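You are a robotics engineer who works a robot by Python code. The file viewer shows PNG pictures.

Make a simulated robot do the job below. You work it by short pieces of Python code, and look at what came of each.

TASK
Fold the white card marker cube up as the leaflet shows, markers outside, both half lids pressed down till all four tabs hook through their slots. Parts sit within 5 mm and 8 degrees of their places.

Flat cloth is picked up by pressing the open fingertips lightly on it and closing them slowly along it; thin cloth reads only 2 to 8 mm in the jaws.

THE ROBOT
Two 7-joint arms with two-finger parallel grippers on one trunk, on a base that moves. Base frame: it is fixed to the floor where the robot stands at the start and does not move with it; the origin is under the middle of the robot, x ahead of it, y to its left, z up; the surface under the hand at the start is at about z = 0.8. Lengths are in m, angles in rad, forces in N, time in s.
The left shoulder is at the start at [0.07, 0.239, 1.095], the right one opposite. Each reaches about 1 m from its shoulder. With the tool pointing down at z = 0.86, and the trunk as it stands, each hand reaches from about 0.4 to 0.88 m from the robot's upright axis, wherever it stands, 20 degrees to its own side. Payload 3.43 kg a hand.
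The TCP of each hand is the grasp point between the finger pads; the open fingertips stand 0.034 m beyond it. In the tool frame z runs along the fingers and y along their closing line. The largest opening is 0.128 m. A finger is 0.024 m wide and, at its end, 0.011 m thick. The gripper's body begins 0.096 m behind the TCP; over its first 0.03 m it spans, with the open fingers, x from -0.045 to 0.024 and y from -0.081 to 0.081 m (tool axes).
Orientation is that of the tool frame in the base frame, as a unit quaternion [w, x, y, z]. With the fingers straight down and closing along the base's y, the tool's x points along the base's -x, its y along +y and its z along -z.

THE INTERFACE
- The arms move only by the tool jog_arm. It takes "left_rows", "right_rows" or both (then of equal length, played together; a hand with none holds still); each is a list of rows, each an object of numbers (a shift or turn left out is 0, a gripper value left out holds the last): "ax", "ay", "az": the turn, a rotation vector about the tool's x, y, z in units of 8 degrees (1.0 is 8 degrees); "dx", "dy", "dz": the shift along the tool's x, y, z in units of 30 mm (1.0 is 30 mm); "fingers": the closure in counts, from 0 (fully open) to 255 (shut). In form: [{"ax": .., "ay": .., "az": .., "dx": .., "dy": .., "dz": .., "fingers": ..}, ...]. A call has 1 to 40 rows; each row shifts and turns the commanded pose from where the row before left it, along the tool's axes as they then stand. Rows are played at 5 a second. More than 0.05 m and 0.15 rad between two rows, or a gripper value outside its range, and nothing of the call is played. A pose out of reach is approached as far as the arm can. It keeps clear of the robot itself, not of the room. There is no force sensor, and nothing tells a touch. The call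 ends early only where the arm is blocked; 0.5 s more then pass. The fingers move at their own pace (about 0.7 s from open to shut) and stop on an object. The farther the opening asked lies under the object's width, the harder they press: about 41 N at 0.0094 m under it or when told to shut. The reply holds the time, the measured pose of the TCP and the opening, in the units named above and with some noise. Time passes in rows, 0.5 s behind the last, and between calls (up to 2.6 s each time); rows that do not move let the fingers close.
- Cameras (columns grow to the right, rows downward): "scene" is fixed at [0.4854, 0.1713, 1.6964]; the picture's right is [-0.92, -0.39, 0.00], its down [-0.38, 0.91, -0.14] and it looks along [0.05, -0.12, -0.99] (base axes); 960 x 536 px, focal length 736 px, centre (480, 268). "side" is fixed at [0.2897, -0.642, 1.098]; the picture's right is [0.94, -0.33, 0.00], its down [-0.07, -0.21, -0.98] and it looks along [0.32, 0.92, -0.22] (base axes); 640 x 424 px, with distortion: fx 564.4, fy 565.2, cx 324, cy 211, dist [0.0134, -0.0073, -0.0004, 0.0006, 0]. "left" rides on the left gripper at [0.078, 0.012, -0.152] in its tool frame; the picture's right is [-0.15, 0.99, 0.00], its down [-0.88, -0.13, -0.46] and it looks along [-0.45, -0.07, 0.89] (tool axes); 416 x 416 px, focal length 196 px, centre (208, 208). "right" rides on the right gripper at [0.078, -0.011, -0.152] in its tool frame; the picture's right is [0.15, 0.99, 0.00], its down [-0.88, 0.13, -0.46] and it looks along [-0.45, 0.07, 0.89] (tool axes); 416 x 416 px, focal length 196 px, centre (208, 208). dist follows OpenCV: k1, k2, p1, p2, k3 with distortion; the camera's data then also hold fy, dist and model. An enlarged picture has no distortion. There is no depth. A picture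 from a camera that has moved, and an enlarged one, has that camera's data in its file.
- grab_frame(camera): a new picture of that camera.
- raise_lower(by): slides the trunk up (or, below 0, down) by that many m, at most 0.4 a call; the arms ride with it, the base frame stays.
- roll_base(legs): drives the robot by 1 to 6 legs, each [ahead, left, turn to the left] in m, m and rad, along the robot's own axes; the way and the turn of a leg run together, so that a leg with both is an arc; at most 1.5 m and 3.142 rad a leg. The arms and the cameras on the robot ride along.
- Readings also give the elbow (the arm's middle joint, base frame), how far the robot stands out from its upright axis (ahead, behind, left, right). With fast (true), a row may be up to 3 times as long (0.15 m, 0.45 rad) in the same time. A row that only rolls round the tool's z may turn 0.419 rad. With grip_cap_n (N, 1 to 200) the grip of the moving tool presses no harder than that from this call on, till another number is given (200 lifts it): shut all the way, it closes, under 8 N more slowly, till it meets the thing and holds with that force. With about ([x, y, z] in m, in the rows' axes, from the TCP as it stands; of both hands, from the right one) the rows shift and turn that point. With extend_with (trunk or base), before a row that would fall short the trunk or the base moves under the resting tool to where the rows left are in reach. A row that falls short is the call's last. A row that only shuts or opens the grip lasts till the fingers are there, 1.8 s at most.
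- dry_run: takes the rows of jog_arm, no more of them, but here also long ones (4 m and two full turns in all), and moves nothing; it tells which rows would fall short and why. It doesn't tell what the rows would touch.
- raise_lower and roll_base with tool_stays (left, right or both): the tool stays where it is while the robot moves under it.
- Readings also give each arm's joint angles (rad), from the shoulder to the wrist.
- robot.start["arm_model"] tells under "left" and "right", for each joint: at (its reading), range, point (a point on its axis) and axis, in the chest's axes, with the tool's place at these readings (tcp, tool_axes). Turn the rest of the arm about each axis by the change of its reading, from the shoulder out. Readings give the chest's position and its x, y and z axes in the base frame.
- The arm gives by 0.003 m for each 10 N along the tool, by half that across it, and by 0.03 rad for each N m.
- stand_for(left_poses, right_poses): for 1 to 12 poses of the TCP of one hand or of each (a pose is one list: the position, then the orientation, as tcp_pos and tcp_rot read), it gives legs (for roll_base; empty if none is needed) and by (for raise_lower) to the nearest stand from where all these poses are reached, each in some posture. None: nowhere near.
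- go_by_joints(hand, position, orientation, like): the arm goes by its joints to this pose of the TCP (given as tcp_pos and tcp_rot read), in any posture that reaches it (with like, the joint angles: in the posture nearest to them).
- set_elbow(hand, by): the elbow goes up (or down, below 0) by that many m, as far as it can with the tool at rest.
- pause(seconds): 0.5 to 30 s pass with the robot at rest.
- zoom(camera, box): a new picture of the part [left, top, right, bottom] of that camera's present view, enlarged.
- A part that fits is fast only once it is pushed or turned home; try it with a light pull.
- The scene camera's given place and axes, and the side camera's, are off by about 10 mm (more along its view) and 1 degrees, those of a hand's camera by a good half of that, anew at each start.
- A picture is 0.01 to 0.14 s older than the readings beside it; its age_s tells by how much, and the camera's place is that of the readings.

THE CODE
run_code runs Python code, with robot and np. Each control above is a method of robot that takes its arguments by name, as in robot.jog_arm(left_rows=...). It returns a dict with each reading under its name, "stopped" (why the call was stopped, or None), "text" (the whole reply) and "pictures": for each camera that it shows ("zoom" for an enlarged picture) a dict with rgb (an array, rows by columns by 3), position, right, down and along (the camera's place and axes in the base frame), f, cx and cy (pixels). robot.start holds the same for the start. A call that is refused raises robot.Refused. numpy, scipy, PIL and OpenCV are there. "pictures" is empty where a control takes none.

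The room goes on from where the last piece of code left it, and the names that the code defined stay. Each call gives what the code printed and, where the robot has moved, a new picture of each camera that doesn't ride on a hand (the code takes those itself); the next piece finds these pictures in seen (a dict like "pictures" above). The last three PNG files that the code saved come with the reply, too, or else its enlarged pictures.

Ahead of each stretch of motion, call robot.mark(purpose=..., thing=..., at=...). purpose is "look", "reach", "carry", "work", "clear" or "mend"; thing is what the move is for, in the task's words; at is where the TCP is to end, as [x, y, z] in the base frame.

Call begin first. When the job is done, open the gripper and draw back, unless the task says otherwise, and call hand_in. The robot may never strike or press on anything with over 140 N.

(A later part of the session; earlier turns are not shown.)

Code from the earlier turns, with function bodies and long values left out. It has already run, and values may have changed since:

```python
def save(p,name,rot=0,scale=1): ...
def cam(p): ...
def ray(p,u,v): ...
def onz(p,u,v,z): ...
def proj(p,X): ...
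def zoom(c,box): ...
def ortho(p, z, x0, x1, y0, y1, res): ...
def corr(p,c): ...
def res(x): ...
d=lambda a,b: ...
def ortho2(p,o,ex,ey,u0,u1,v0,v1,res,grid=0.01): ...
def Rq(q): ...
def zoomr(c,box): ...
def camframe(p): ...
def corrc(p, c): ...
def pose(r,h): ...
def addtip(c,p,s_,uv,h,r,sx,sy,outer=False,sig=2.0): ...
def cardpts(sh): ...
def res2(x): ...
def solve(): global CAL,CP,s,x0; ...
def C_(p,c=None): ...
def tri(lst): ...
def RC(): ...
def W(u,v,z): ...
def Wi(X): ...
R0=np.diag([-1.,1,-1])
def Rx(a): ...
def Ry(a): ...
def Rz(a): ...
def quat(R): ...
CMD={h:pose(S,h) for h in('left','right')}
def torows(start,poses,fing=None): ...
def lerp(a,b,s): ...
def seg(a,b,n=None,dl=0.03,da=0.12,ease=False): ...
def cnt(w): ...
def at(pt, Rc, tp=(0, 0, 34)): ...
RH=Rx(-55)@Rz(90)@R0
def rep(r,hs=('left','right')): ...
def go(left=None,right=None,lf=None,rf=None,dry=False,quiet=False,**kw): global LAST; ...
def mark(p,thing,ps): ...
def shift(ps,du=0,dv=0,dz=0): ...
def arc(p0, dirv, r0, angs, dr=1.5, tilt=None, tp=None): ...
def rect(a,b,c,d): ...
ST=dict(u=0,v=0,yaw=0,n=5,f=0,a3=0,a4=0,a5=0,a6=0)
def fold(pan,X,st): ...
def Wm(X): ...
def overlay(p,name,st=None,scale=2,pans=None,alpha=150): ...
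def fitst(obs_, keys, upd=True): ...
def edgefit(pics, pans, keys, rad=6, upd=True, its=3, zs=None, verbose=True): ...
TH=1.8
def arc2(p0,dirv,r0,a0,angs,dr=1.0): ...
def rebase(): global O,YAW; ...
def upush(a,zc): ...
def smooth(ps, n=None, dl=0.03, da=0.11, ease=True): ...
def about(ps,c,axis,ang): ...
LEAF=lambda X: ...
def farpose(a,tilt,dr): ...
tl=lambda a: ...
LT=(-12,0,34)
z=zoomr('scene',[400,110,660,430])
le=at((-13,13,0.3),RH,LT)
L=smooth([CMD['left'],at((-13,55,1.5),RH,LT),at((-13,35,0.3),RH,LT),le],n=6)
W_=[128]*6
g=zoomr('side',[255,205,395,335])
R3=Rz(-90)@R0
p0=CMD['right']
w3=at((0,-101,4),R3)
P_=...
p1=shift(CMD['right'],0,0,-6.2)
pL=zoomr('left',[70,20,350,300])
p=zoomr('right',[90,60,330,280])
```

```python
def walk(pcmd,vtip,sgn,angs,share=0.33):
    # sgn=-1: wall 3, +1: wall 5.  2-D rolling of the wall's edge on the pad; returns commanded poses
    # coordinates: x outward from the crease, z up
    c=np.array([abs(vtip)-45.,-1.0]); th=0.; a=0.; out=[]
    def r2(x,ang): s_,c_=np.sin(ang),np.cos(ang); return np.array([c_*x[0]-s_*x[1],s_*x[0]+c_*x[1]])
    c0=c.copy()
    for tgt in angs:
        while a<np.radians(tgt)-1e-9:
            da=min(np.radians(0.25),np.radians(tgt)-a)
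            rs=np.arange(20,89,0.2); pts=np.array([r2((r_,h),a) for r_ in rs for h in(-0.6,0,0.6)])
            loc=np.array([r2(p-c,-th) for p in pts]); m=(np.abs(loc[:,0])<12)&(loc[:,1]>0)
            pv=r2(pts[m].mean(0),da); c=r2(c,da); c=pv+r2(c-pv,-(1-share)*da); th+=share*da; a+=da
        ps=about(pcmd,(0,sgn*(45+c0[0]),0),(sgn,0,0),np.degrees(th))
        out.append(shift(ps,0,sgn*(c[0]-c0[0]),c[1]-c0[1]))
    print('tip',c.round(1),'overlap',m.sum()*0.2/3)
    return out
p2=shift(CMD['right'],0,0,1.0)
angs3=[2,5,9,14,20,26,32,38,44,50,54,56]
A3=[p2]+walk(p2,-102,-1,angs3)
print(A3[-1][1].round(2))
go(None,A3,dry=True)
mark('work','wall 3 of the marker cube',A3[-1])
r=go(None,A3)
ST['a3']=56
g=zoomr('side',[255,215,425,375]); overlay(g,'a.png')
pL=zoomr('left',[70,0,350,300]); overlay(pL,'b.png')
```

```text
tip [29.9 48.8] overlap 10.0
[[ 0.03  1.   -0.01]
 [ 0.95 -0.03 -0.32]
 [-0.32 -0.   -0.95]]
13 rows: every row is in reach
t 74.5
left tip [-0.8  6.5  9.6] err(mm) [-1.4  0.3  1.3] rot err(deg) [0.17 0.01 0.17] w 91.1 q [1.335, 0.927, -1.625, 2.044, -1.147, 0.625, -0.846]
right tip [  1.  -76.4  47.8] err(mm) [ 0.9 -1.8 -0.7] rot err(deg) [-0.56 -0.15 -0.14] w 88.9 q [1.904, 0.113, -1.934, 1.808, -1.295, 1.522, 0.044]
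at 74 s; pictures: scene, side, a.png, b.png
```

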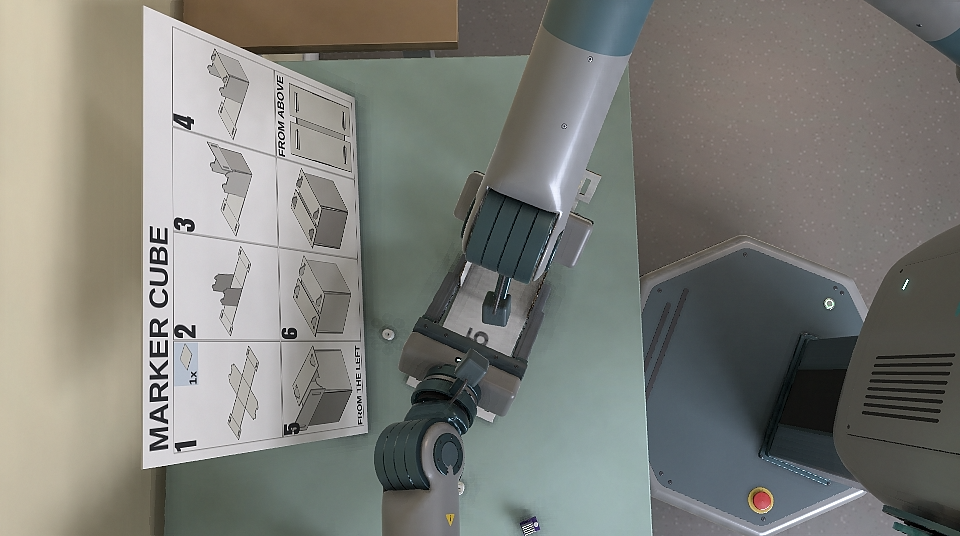

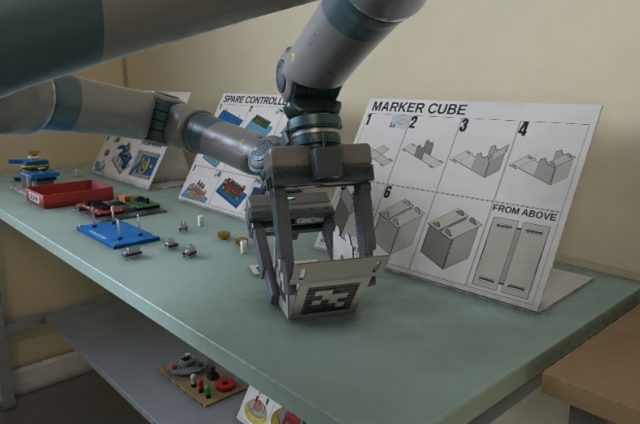

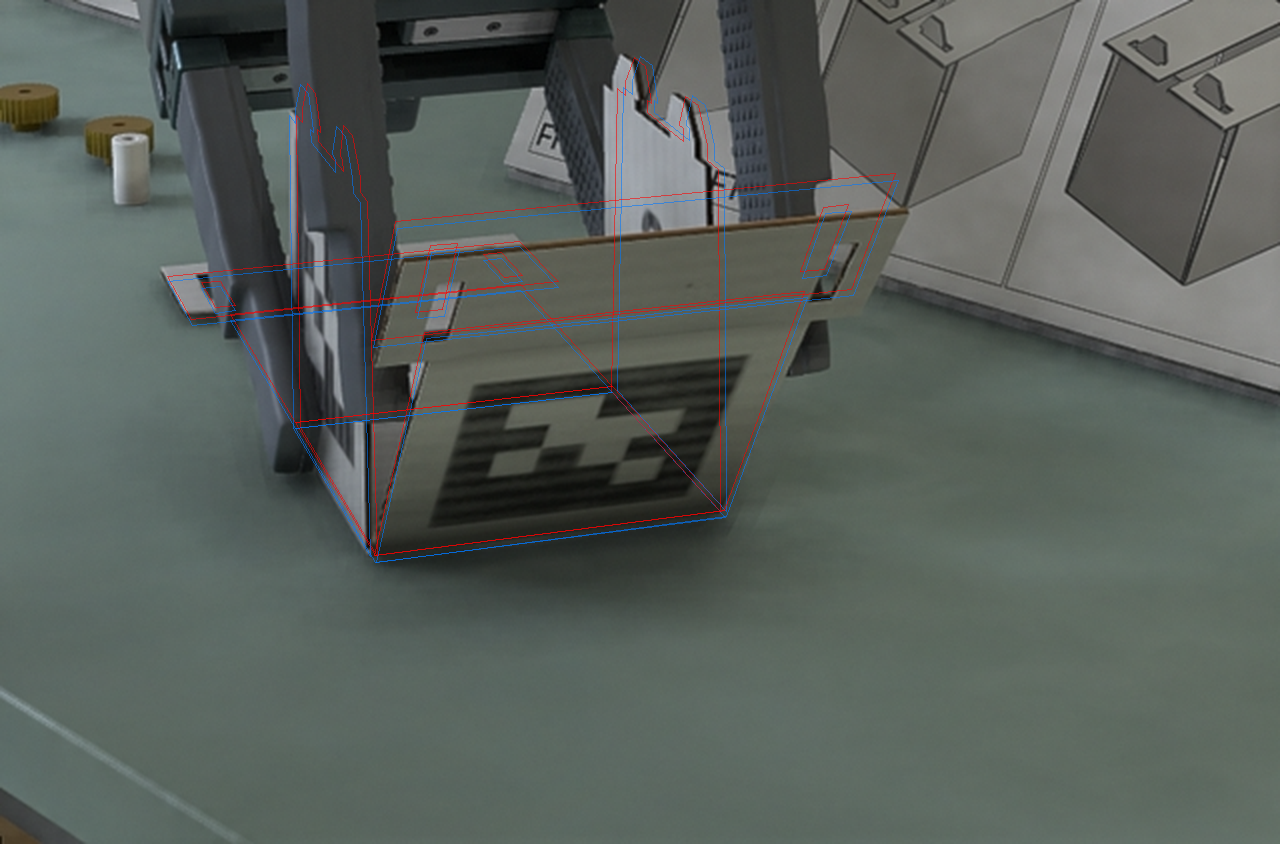

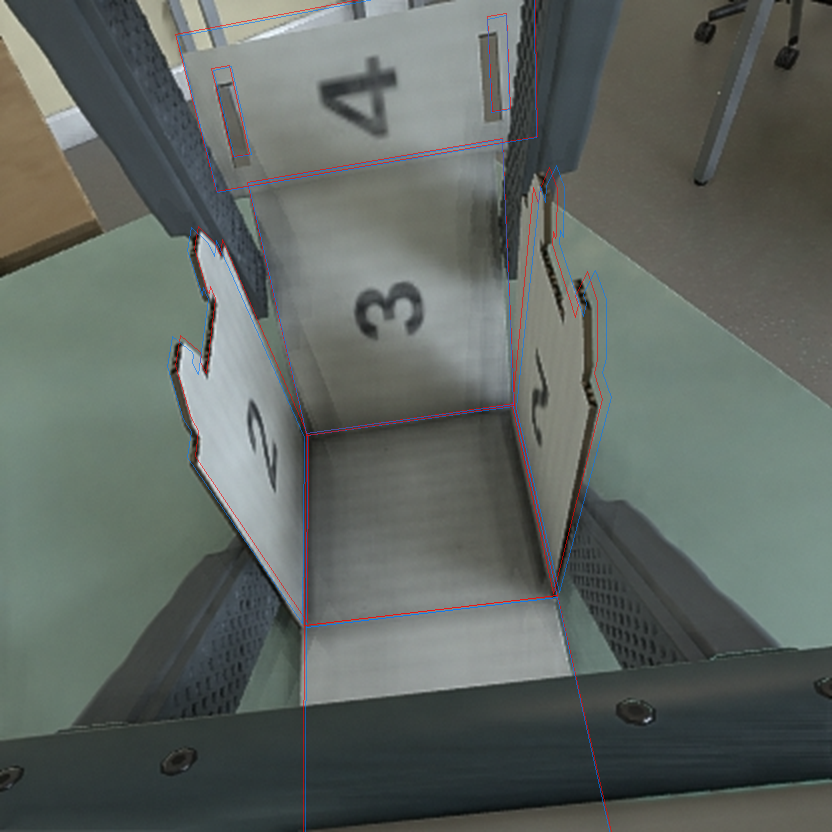

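```python
fitst([(g,2,(403,261),'4',(-56.8,-175.5,0)),(g,2,(907,212),'4',(56.8,-175.5,0)),(g,2,(375,367),'4',(-56.8,-133.9,0)),(g,2,(860,314),'4',(56.8,-133.9,0))],['a3','a4'])
Bk=[A3[i] for i in(10,9,8,7,6)]
mark('work','wall 3 of the marker cube',Bk[-1])
r=go(None,Bk+[Bk[-1]],rf=[cnt(85.5)]*5+[cnt(127)],grip_cap_n=20)
g=zoomr('side',[255,215,425,375]); ST.update(a3=25,a4=0); overlay(g,'a.png')
pL=zoomr('left',[70,0,350,300]); overlay(pL,'b.png')
```

```text
{'a3': np.float64(52.73), 'a4': np.float64(-1.24)} res [ 1.3 -0.1  1.5 -0.8  1.5 -0.2  0.2 -0.3]
t 76.0
left tip [-1.2  6.   9.6] err(mm) [-1.7 -0.1  1.2] rot err(deg) [-0.09 -0.03 -0.08] w 91.1 q [1.328, 0.927, -1.618, 2.04, -1.133, 0.628, -0.864]
right tip [  0.9 -96.   25. ] err(mm) [ 0.8 -0.7  0.5] rot err(deg) [-0.1  -0.22 -0.04] w 127.1 q [1.868, 0.274, -1.93, 1.941, -1.393, 1.367, 0.044]
at 76 s; pictures: scene, side, a.png, b.png
```

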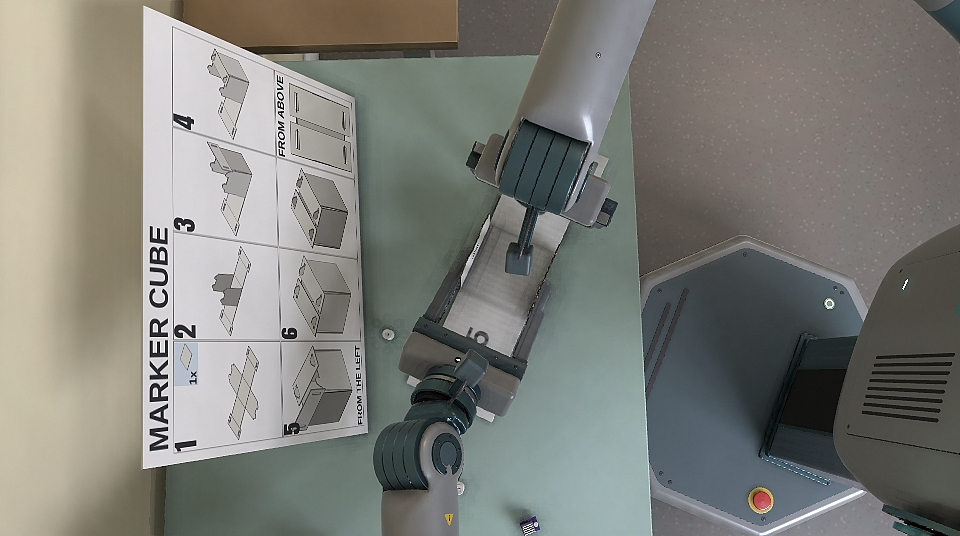

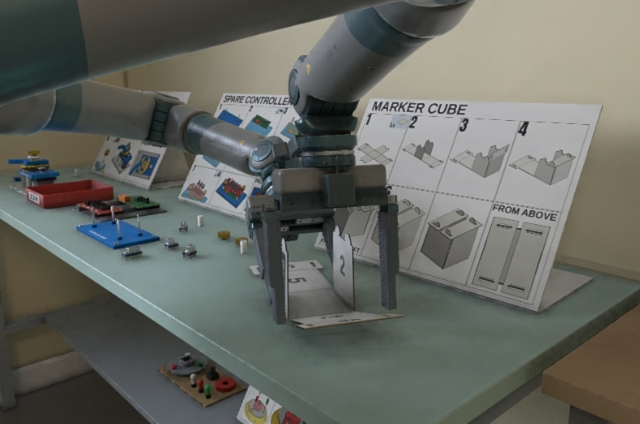

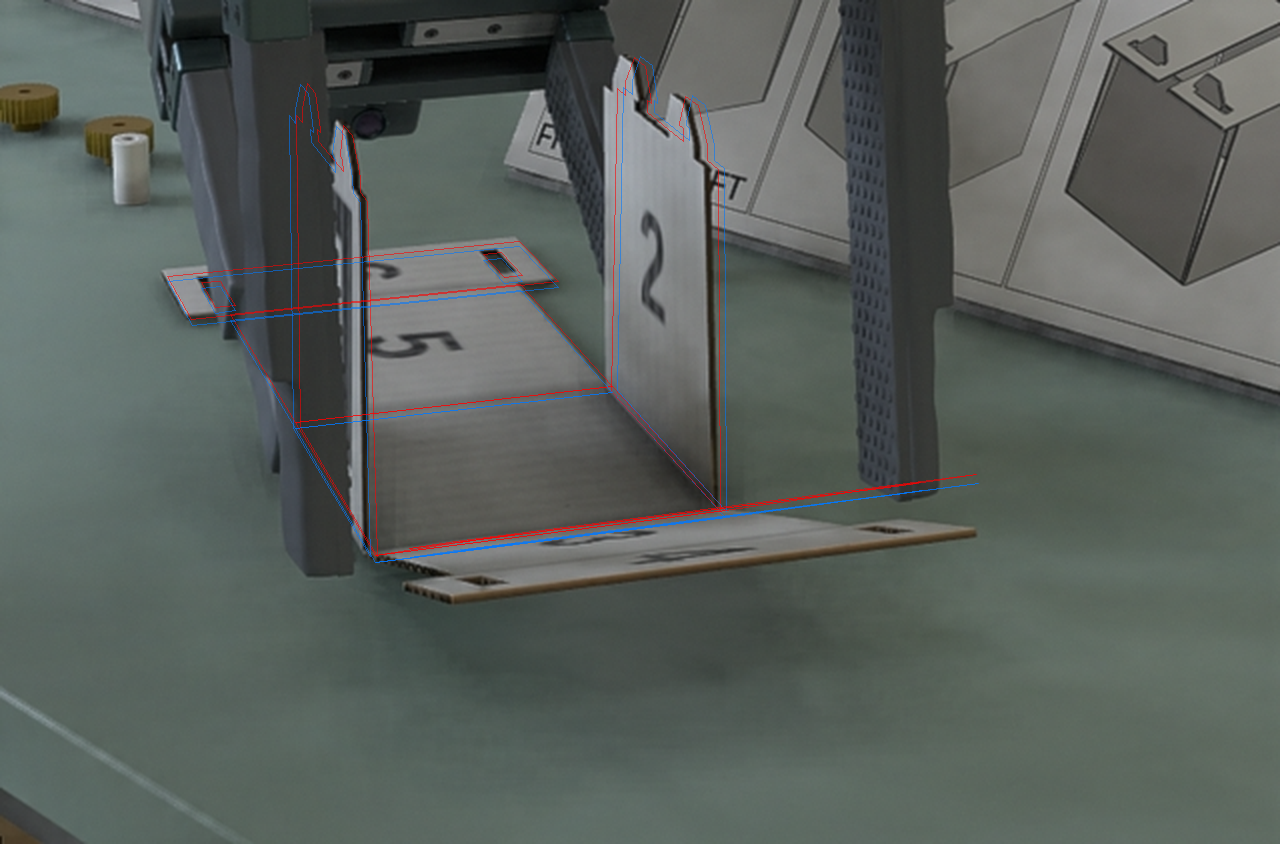

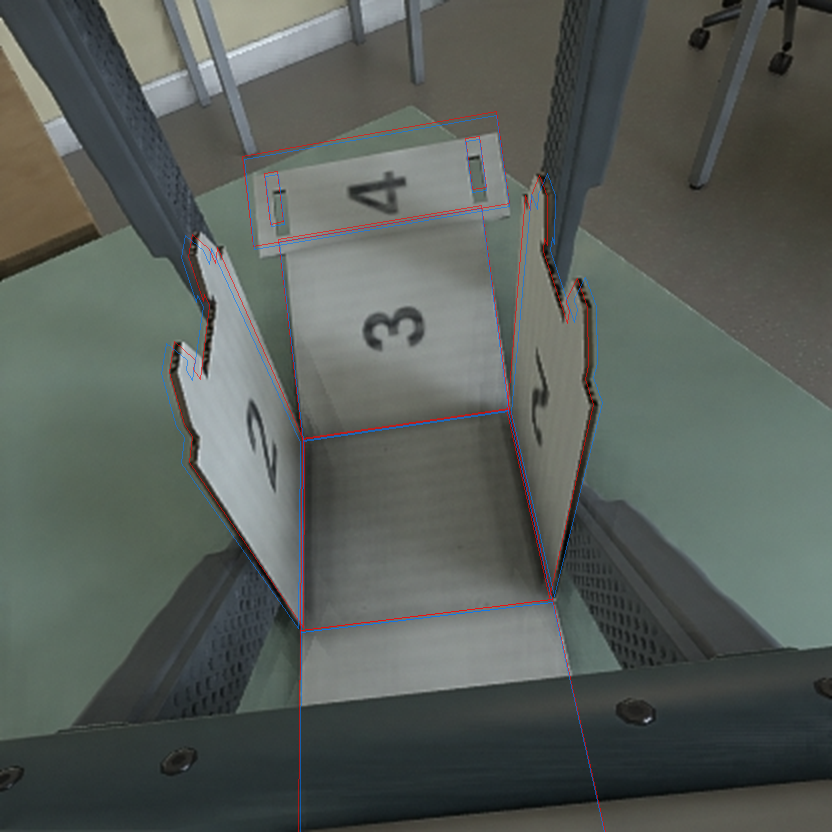

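```python
ST.update(u=-0.8)
fitst([(g,2,(454,597),'4',(-56.8,-175.5,TH)),(g,2,(976,528),'4',(56.8,-175.5,TH)),(g,2,(404,582),'4',(-56.8,-133.9,TH))],['a3','a4'])
rebase()
TH=1.7
def lidpose(al,be,s_,th,sgn=-1,du=0,gap=0):
    # tool leaning outward by th, its inner tip corner on the lid's outer face, s_ from the lid's crease
    st=dict(ST,u=0,v=0,yaw=0,a3=al,a4=be,a5=al,a6=be)
    X=fold('4' if sgn<0 else '6',(du,sgn*(135+s_),-gap),st)
    Rc=Rx(th)@Rz(-90)@R0 if sgn<0 else Rx(-th)@Rz(90)@R0
    return at(X,Rc,(12,0,34))
RU=Rx(55)@R3
un=at((0,-168,3),RU,(-12,0,34))
P1=smooth([CMD['right'],at((0,-135,14),Rx(25)@R3),un],da=0.13)
print(len(P1))
keys=[(33,3,55),(45,6,53),(60,11,49),(75,15,44),(87,19,38)]
P2=smooth([un]+[lidpose(a,b,28,t) for a,b,t in keys],dl=0.018)
print(len(P2))
go(None,P1+[un]+P2,dry=True)
mark('reach','wall 3 of the marker cube',un)
r=go(None,P1+[un],rf=[cnt(127)]*len(P1)+[cnt(50)],grip_cap_n=20)
assert abs(r['right_width']-0.05)<0.004
mark('work','wall 3 of the marker cube',P2[-1])
r=go(None,P2)
ST.update(a3=87,a4=19)
g=zoomr('side',[255,185,415,335]); overlay(g,'a.png')
pL=zoomr('left',[70,0,350,300]); overlay(pL,'b.png')
p=zoomr('right',[70,40,350,290]); overlay(p,'c.png')
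```

```text
{'a3': np.float64(20.62), 'a4': np.float64(-1.16)} res [ 1.9  0.   2.2 -0.5  2.7 -0.2]
12
13
26 rows: every row is in reach
t 83.0
left tip [-0.3  5.  10. ] err(mm) [-1.5 -1.1  1.6] rot err(deg) [-0.09 -0.03 -0.08] w 91.1 q [1.323, 0.925, -1.62, 2.035, -1.134, 0.628, -0.867]
right tip [   0.6 -162.2   13.2] err(mm) [ 0.7 -1.1  0.3] rot err(deg) [ 0.27 -0.08  0.13] w 50.1 q [1.332, 1.07, -1.634, 2.068, -1.052, 0.632, -0.967]
t 86.0
left tip [-0.2  4.9 10.1] err(mm) [-1.4 -1.1  1.6] rot err(deg) [-0.2   0.08 -0.05] w 91.1 q [1.328, 0.927, -1.618, 2.039, -1.133, 0.628, -0.862]
right tip [ -0.5 -53.5 111.1] err(mm) [-0.5 -1.3  0.6] rot err(deg) [ 0.05 -0.03  0.09] w 50.1 q [1.794, 0.71, -1.758, 2.128, -1.323, 0.792, -0.208]
at 86 s; pictures: scene, side, a.png, b.png, c.png
```

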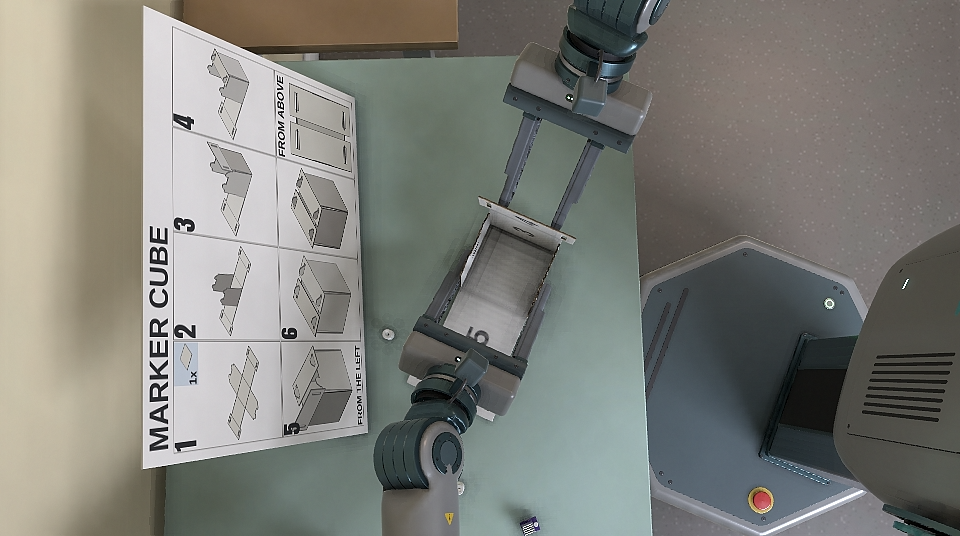

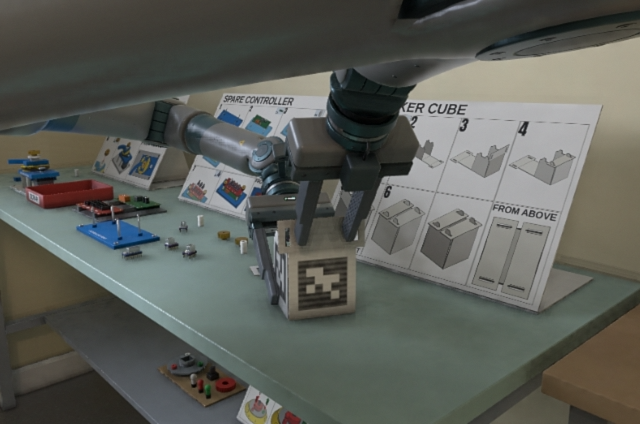

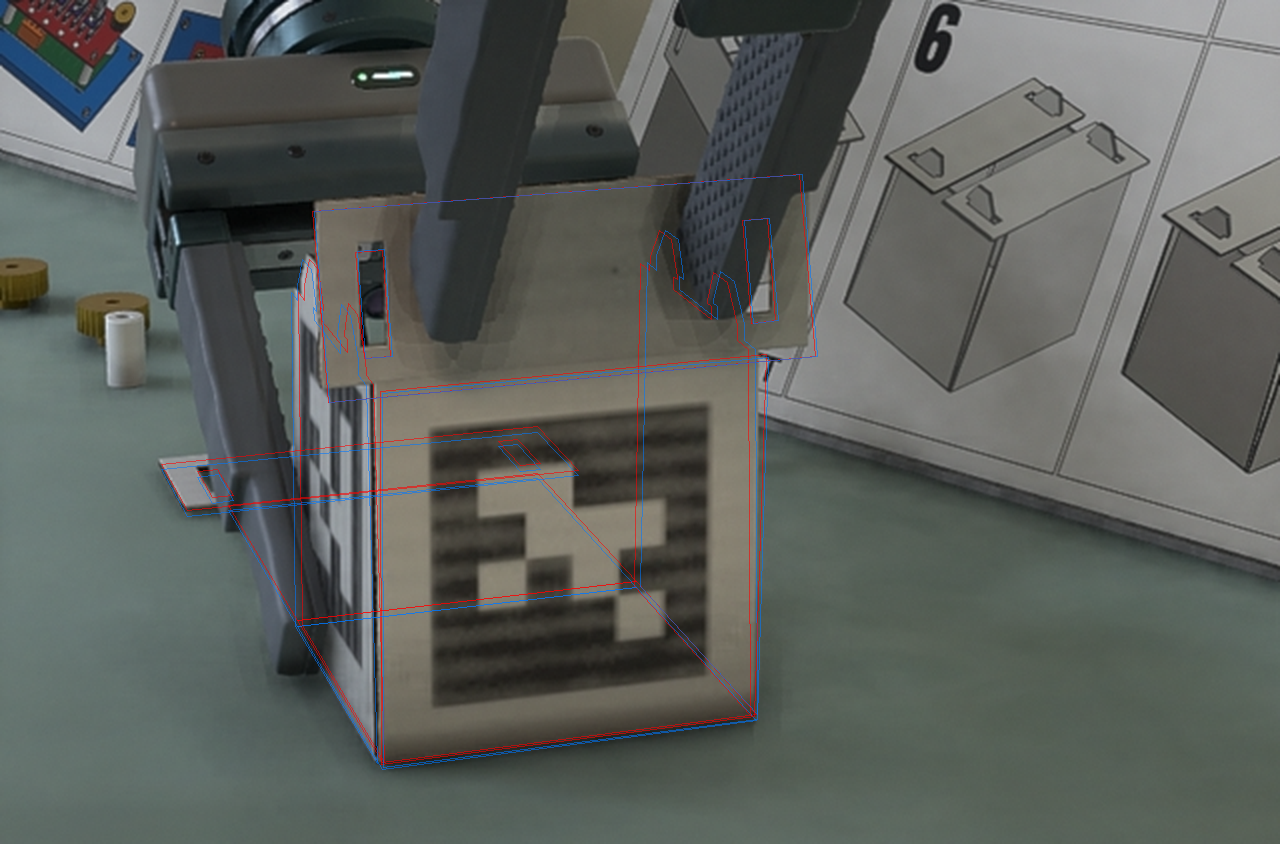

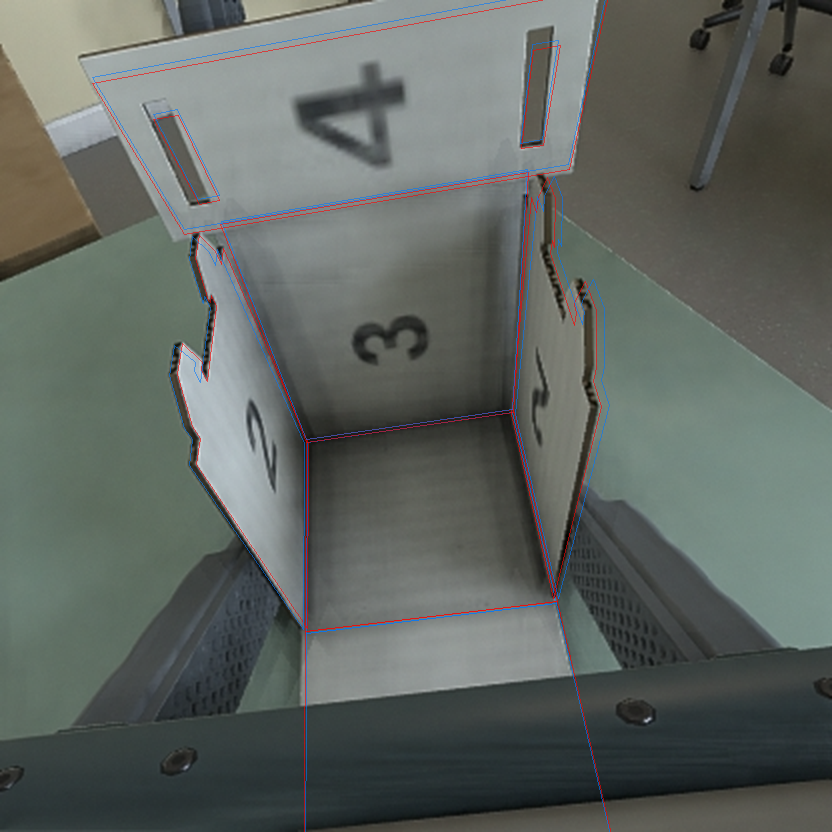

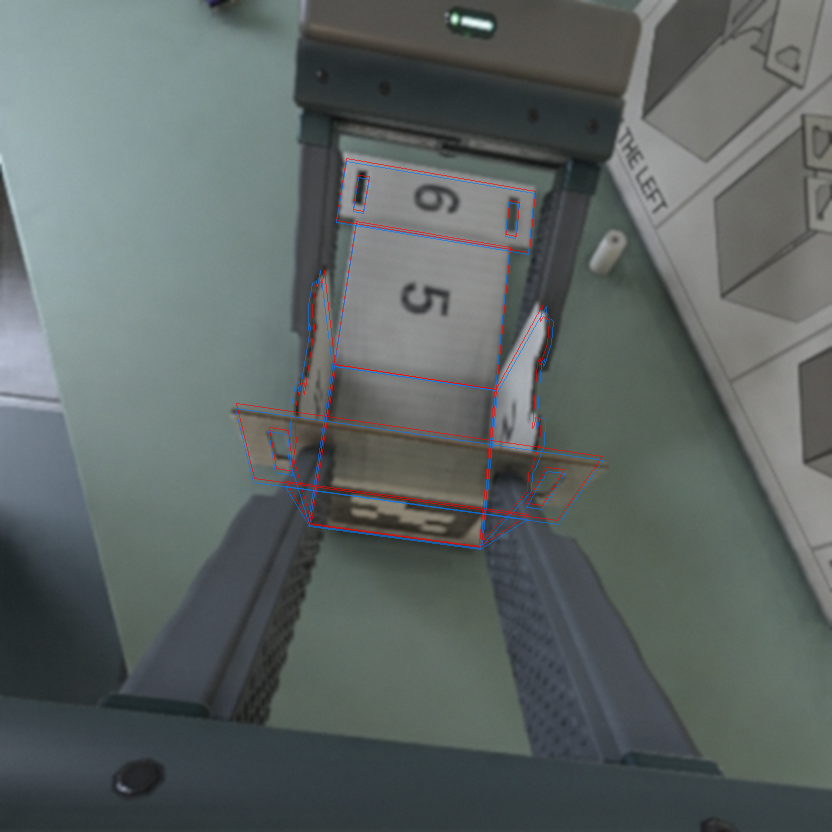

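```python
pR=p
fitst([(pL,2,(80,58),'4',(56.8,-175.5,TH)),(pL,2,(175,240),'4',(56.8,-133.9,TH)),(pL,2,(574,171),'4',(-56.8,-133.9,TH)),(pL,2,(527,30),'4',(-42,-166,TH)),(pL,2,(554,26),'4',(-48,-166,TH)),
 (g,2,(315,201),'4',(-56.8,-175.5,0)),(g,2,(327,388),'4',(-56.8,-133.9,0)),(g,2,(807,345),'4',(56.8,-133.9,0)),(pR,2,(231,411),'4',(-56.8,-175.5,0)),(pR,2,(606,465),'4',(56.8,-175.5,0))],['a3','a4'])
z=zoomr('scene',[455,190,595,300]); overlay(z,'a.png',scale=1.6); save(z,'b.png',scale=1.6)
```

```text
{'a3': np.float64(90.17), 'a4': np.float64(3.26)} res [ 5.1  3.6  3.4  2.2  0.1  3.9  2.9  4.5  2.7  4.1  1.5  4.2 -1.2  4.
  1.3  2.6  0.7  3.4 -0.8  3.1]
at 86 s; pictures: a.png, b.png
```

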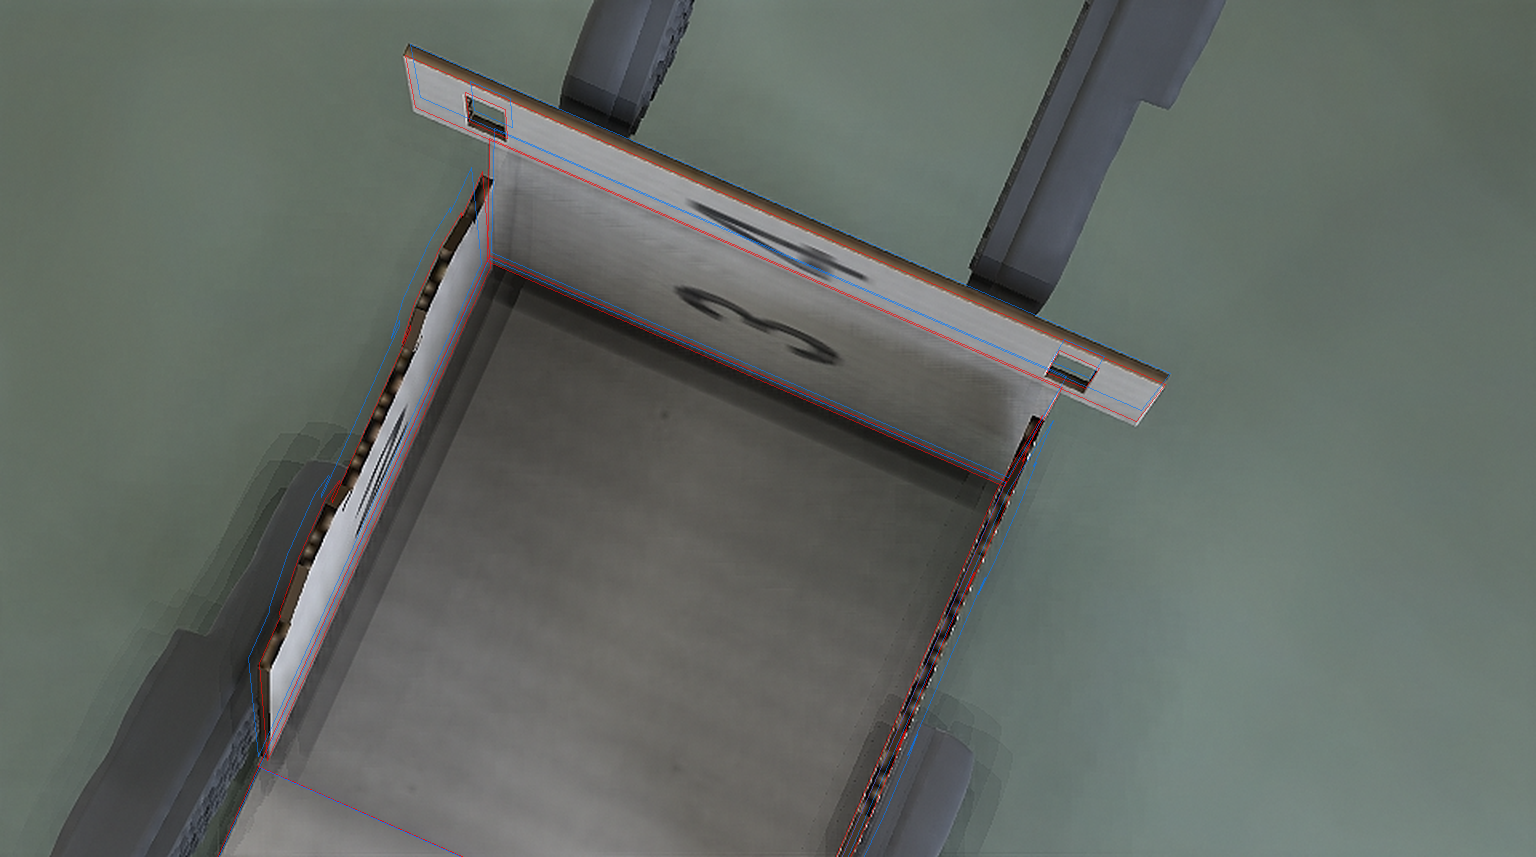

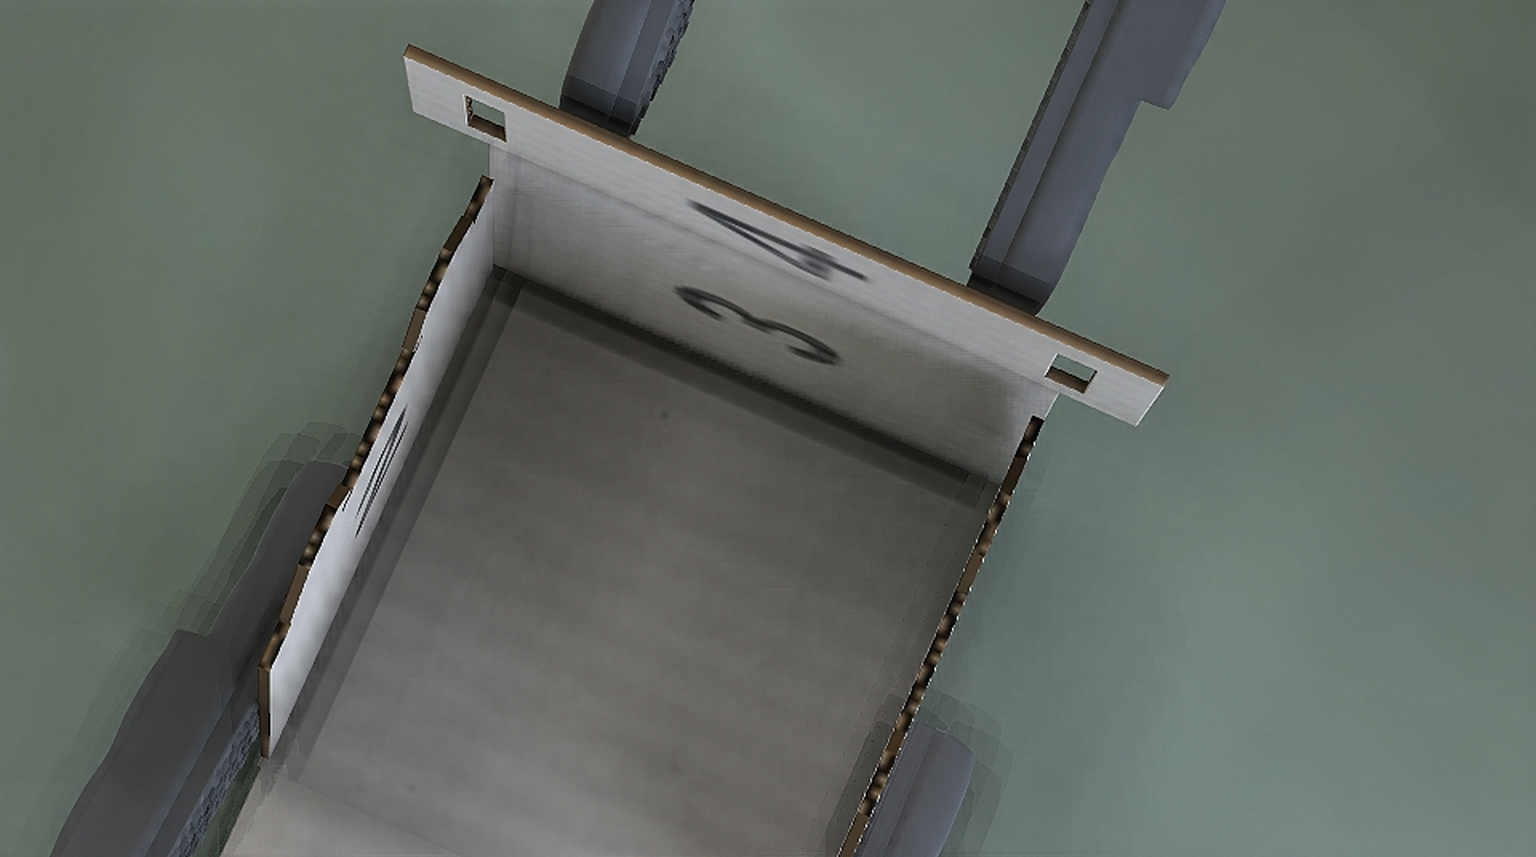

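```python
def lp(al,be,s_,th,sgn=-1,dz=1.0,dv=1.0,du=0): return shift(lidpose(al,be,s_,th,sgn),du,dv,dz)
P3=[lp(a,b,26,t) for a,b,t in((91.5,6,36),(92.3,12,33),(92.3,20,29),(92.3,28,26),(92.3,36,22),(92.3,43,19),(92.3,48,17),(92.3,50,16))]
go(None,P3,dry=True)
mark('work','half lid 4 of the marker cube',P3[-1])
r=go(None,P3)
ST.update(a3=92.3,a4=50,n=90.7,f=90.8)
g=zoomr('side',[265,195,395,325]); overlay(g,'a.png')
pL=zoomr('left',[70,0,350,300]); overlay(pL,'b.png')
z=zoomr('scene',[455,190,595,300]); overlay(z,'c.png',scale=1.6)
```

```text
8 rows: every row is in reach
t 88.0
left tip [-0.2  5.1 10.1] err(mm) [-1.4 -0.9  1.6] rot err(deg) [-0.2   0.08 -0.05] w 91.1 q [1.328, 0.927, -1.618, 2.04, -1.134, 0.628, -0.862]
right tip [ -1.1 -32.3 106.8] err(mm) [-1.1 -0.6  1.7] rot err(deg) [ 0.26 -0.09  0.08] w 50.1 q [1.941, 0.424, -1.82, 2.004, -1.292, 1.07, -0.038]
at 88 s; pictures: scene, side, a.png, b.png, c.png
```

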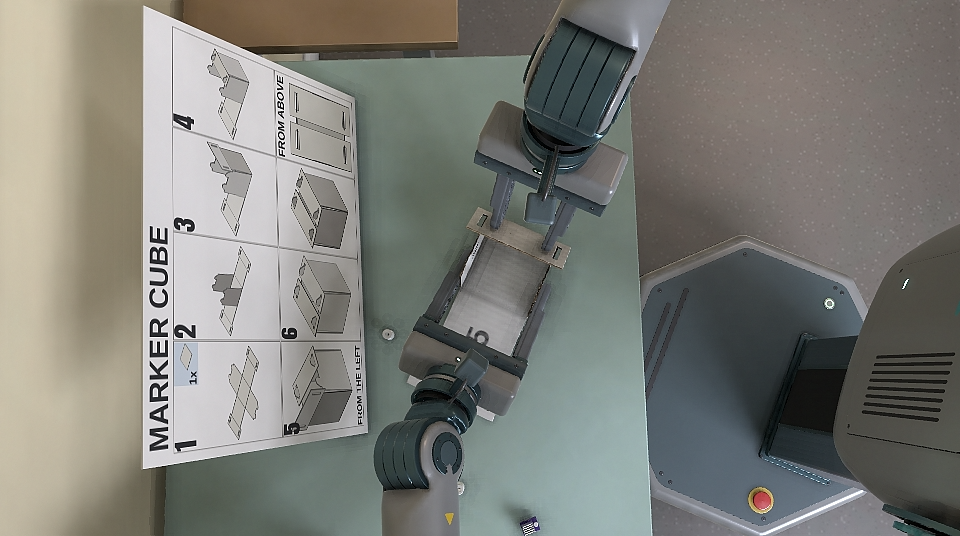

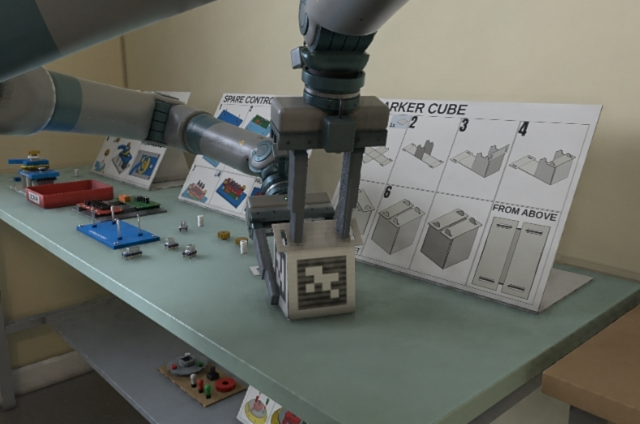

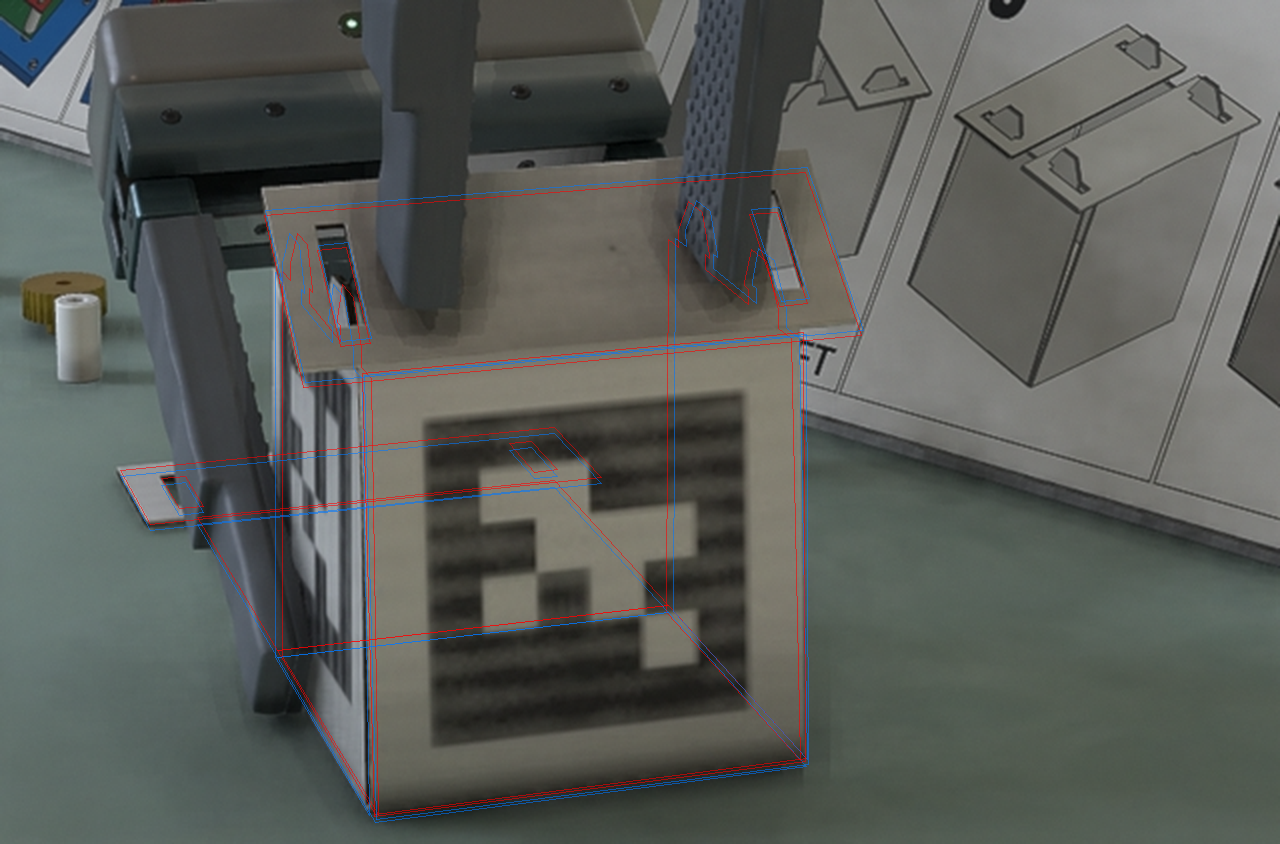

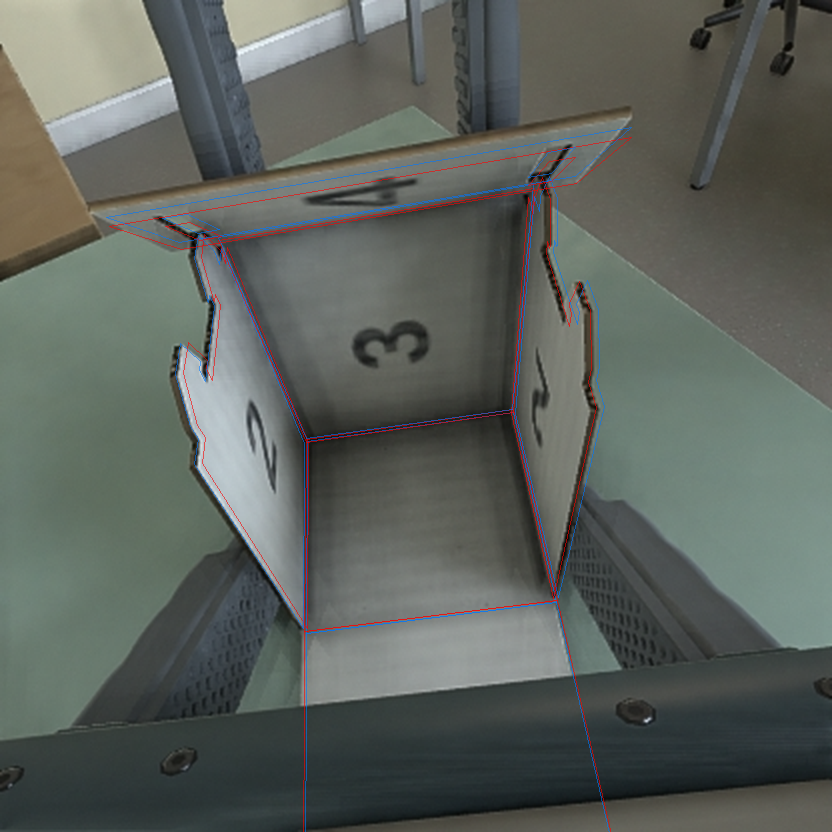

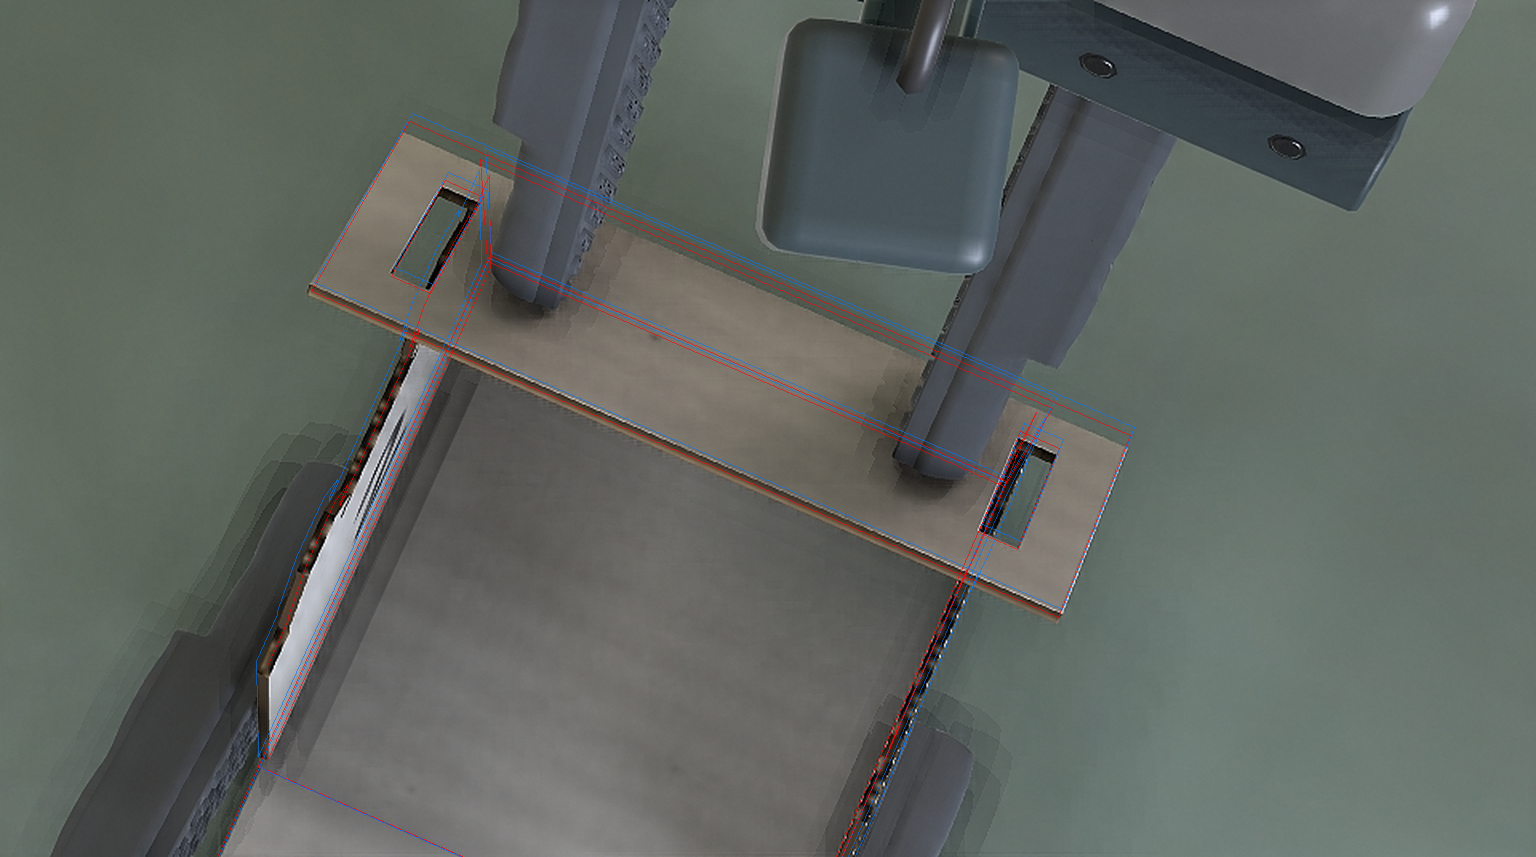

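```python
mark('work','both walls 2 of the marker cube',CMD['left'])
r=go([CMD['left']],grip_cap_n=4)
z=zoomr('scene',[455,190,595,300]); save(z,'c.png',scale=1.6)
pL=zoomr('left',[90,30,330,200]); overlay(pL,'b.png',scale=3)
p=zoomr('right',[130,120,290,250]); save(p,'a.png',scale=3)
```

```text
t 88.8
left tip [-0.2  5.1 10. ] err(mm) [-1.4 -1.   1.6] rot err(deg) [-0.09 -0.03 -0.08] w 91.1 q [1.33, 0.927, -1.618, 2.04, -1.134, 0.628, -0.86]
right tip [ -1.1 -32.1 106.3] err(mm) [-1.2 -0.3  1.3] rot err(deg) [ 0.02 -0.18  0.07] w 49.9 q [1.943, 0.422, -1.82, 2.004, -1.293, 1.072, -0.035]
at 89 s; pictures: scene, side, c.png, b.png, a.png
```

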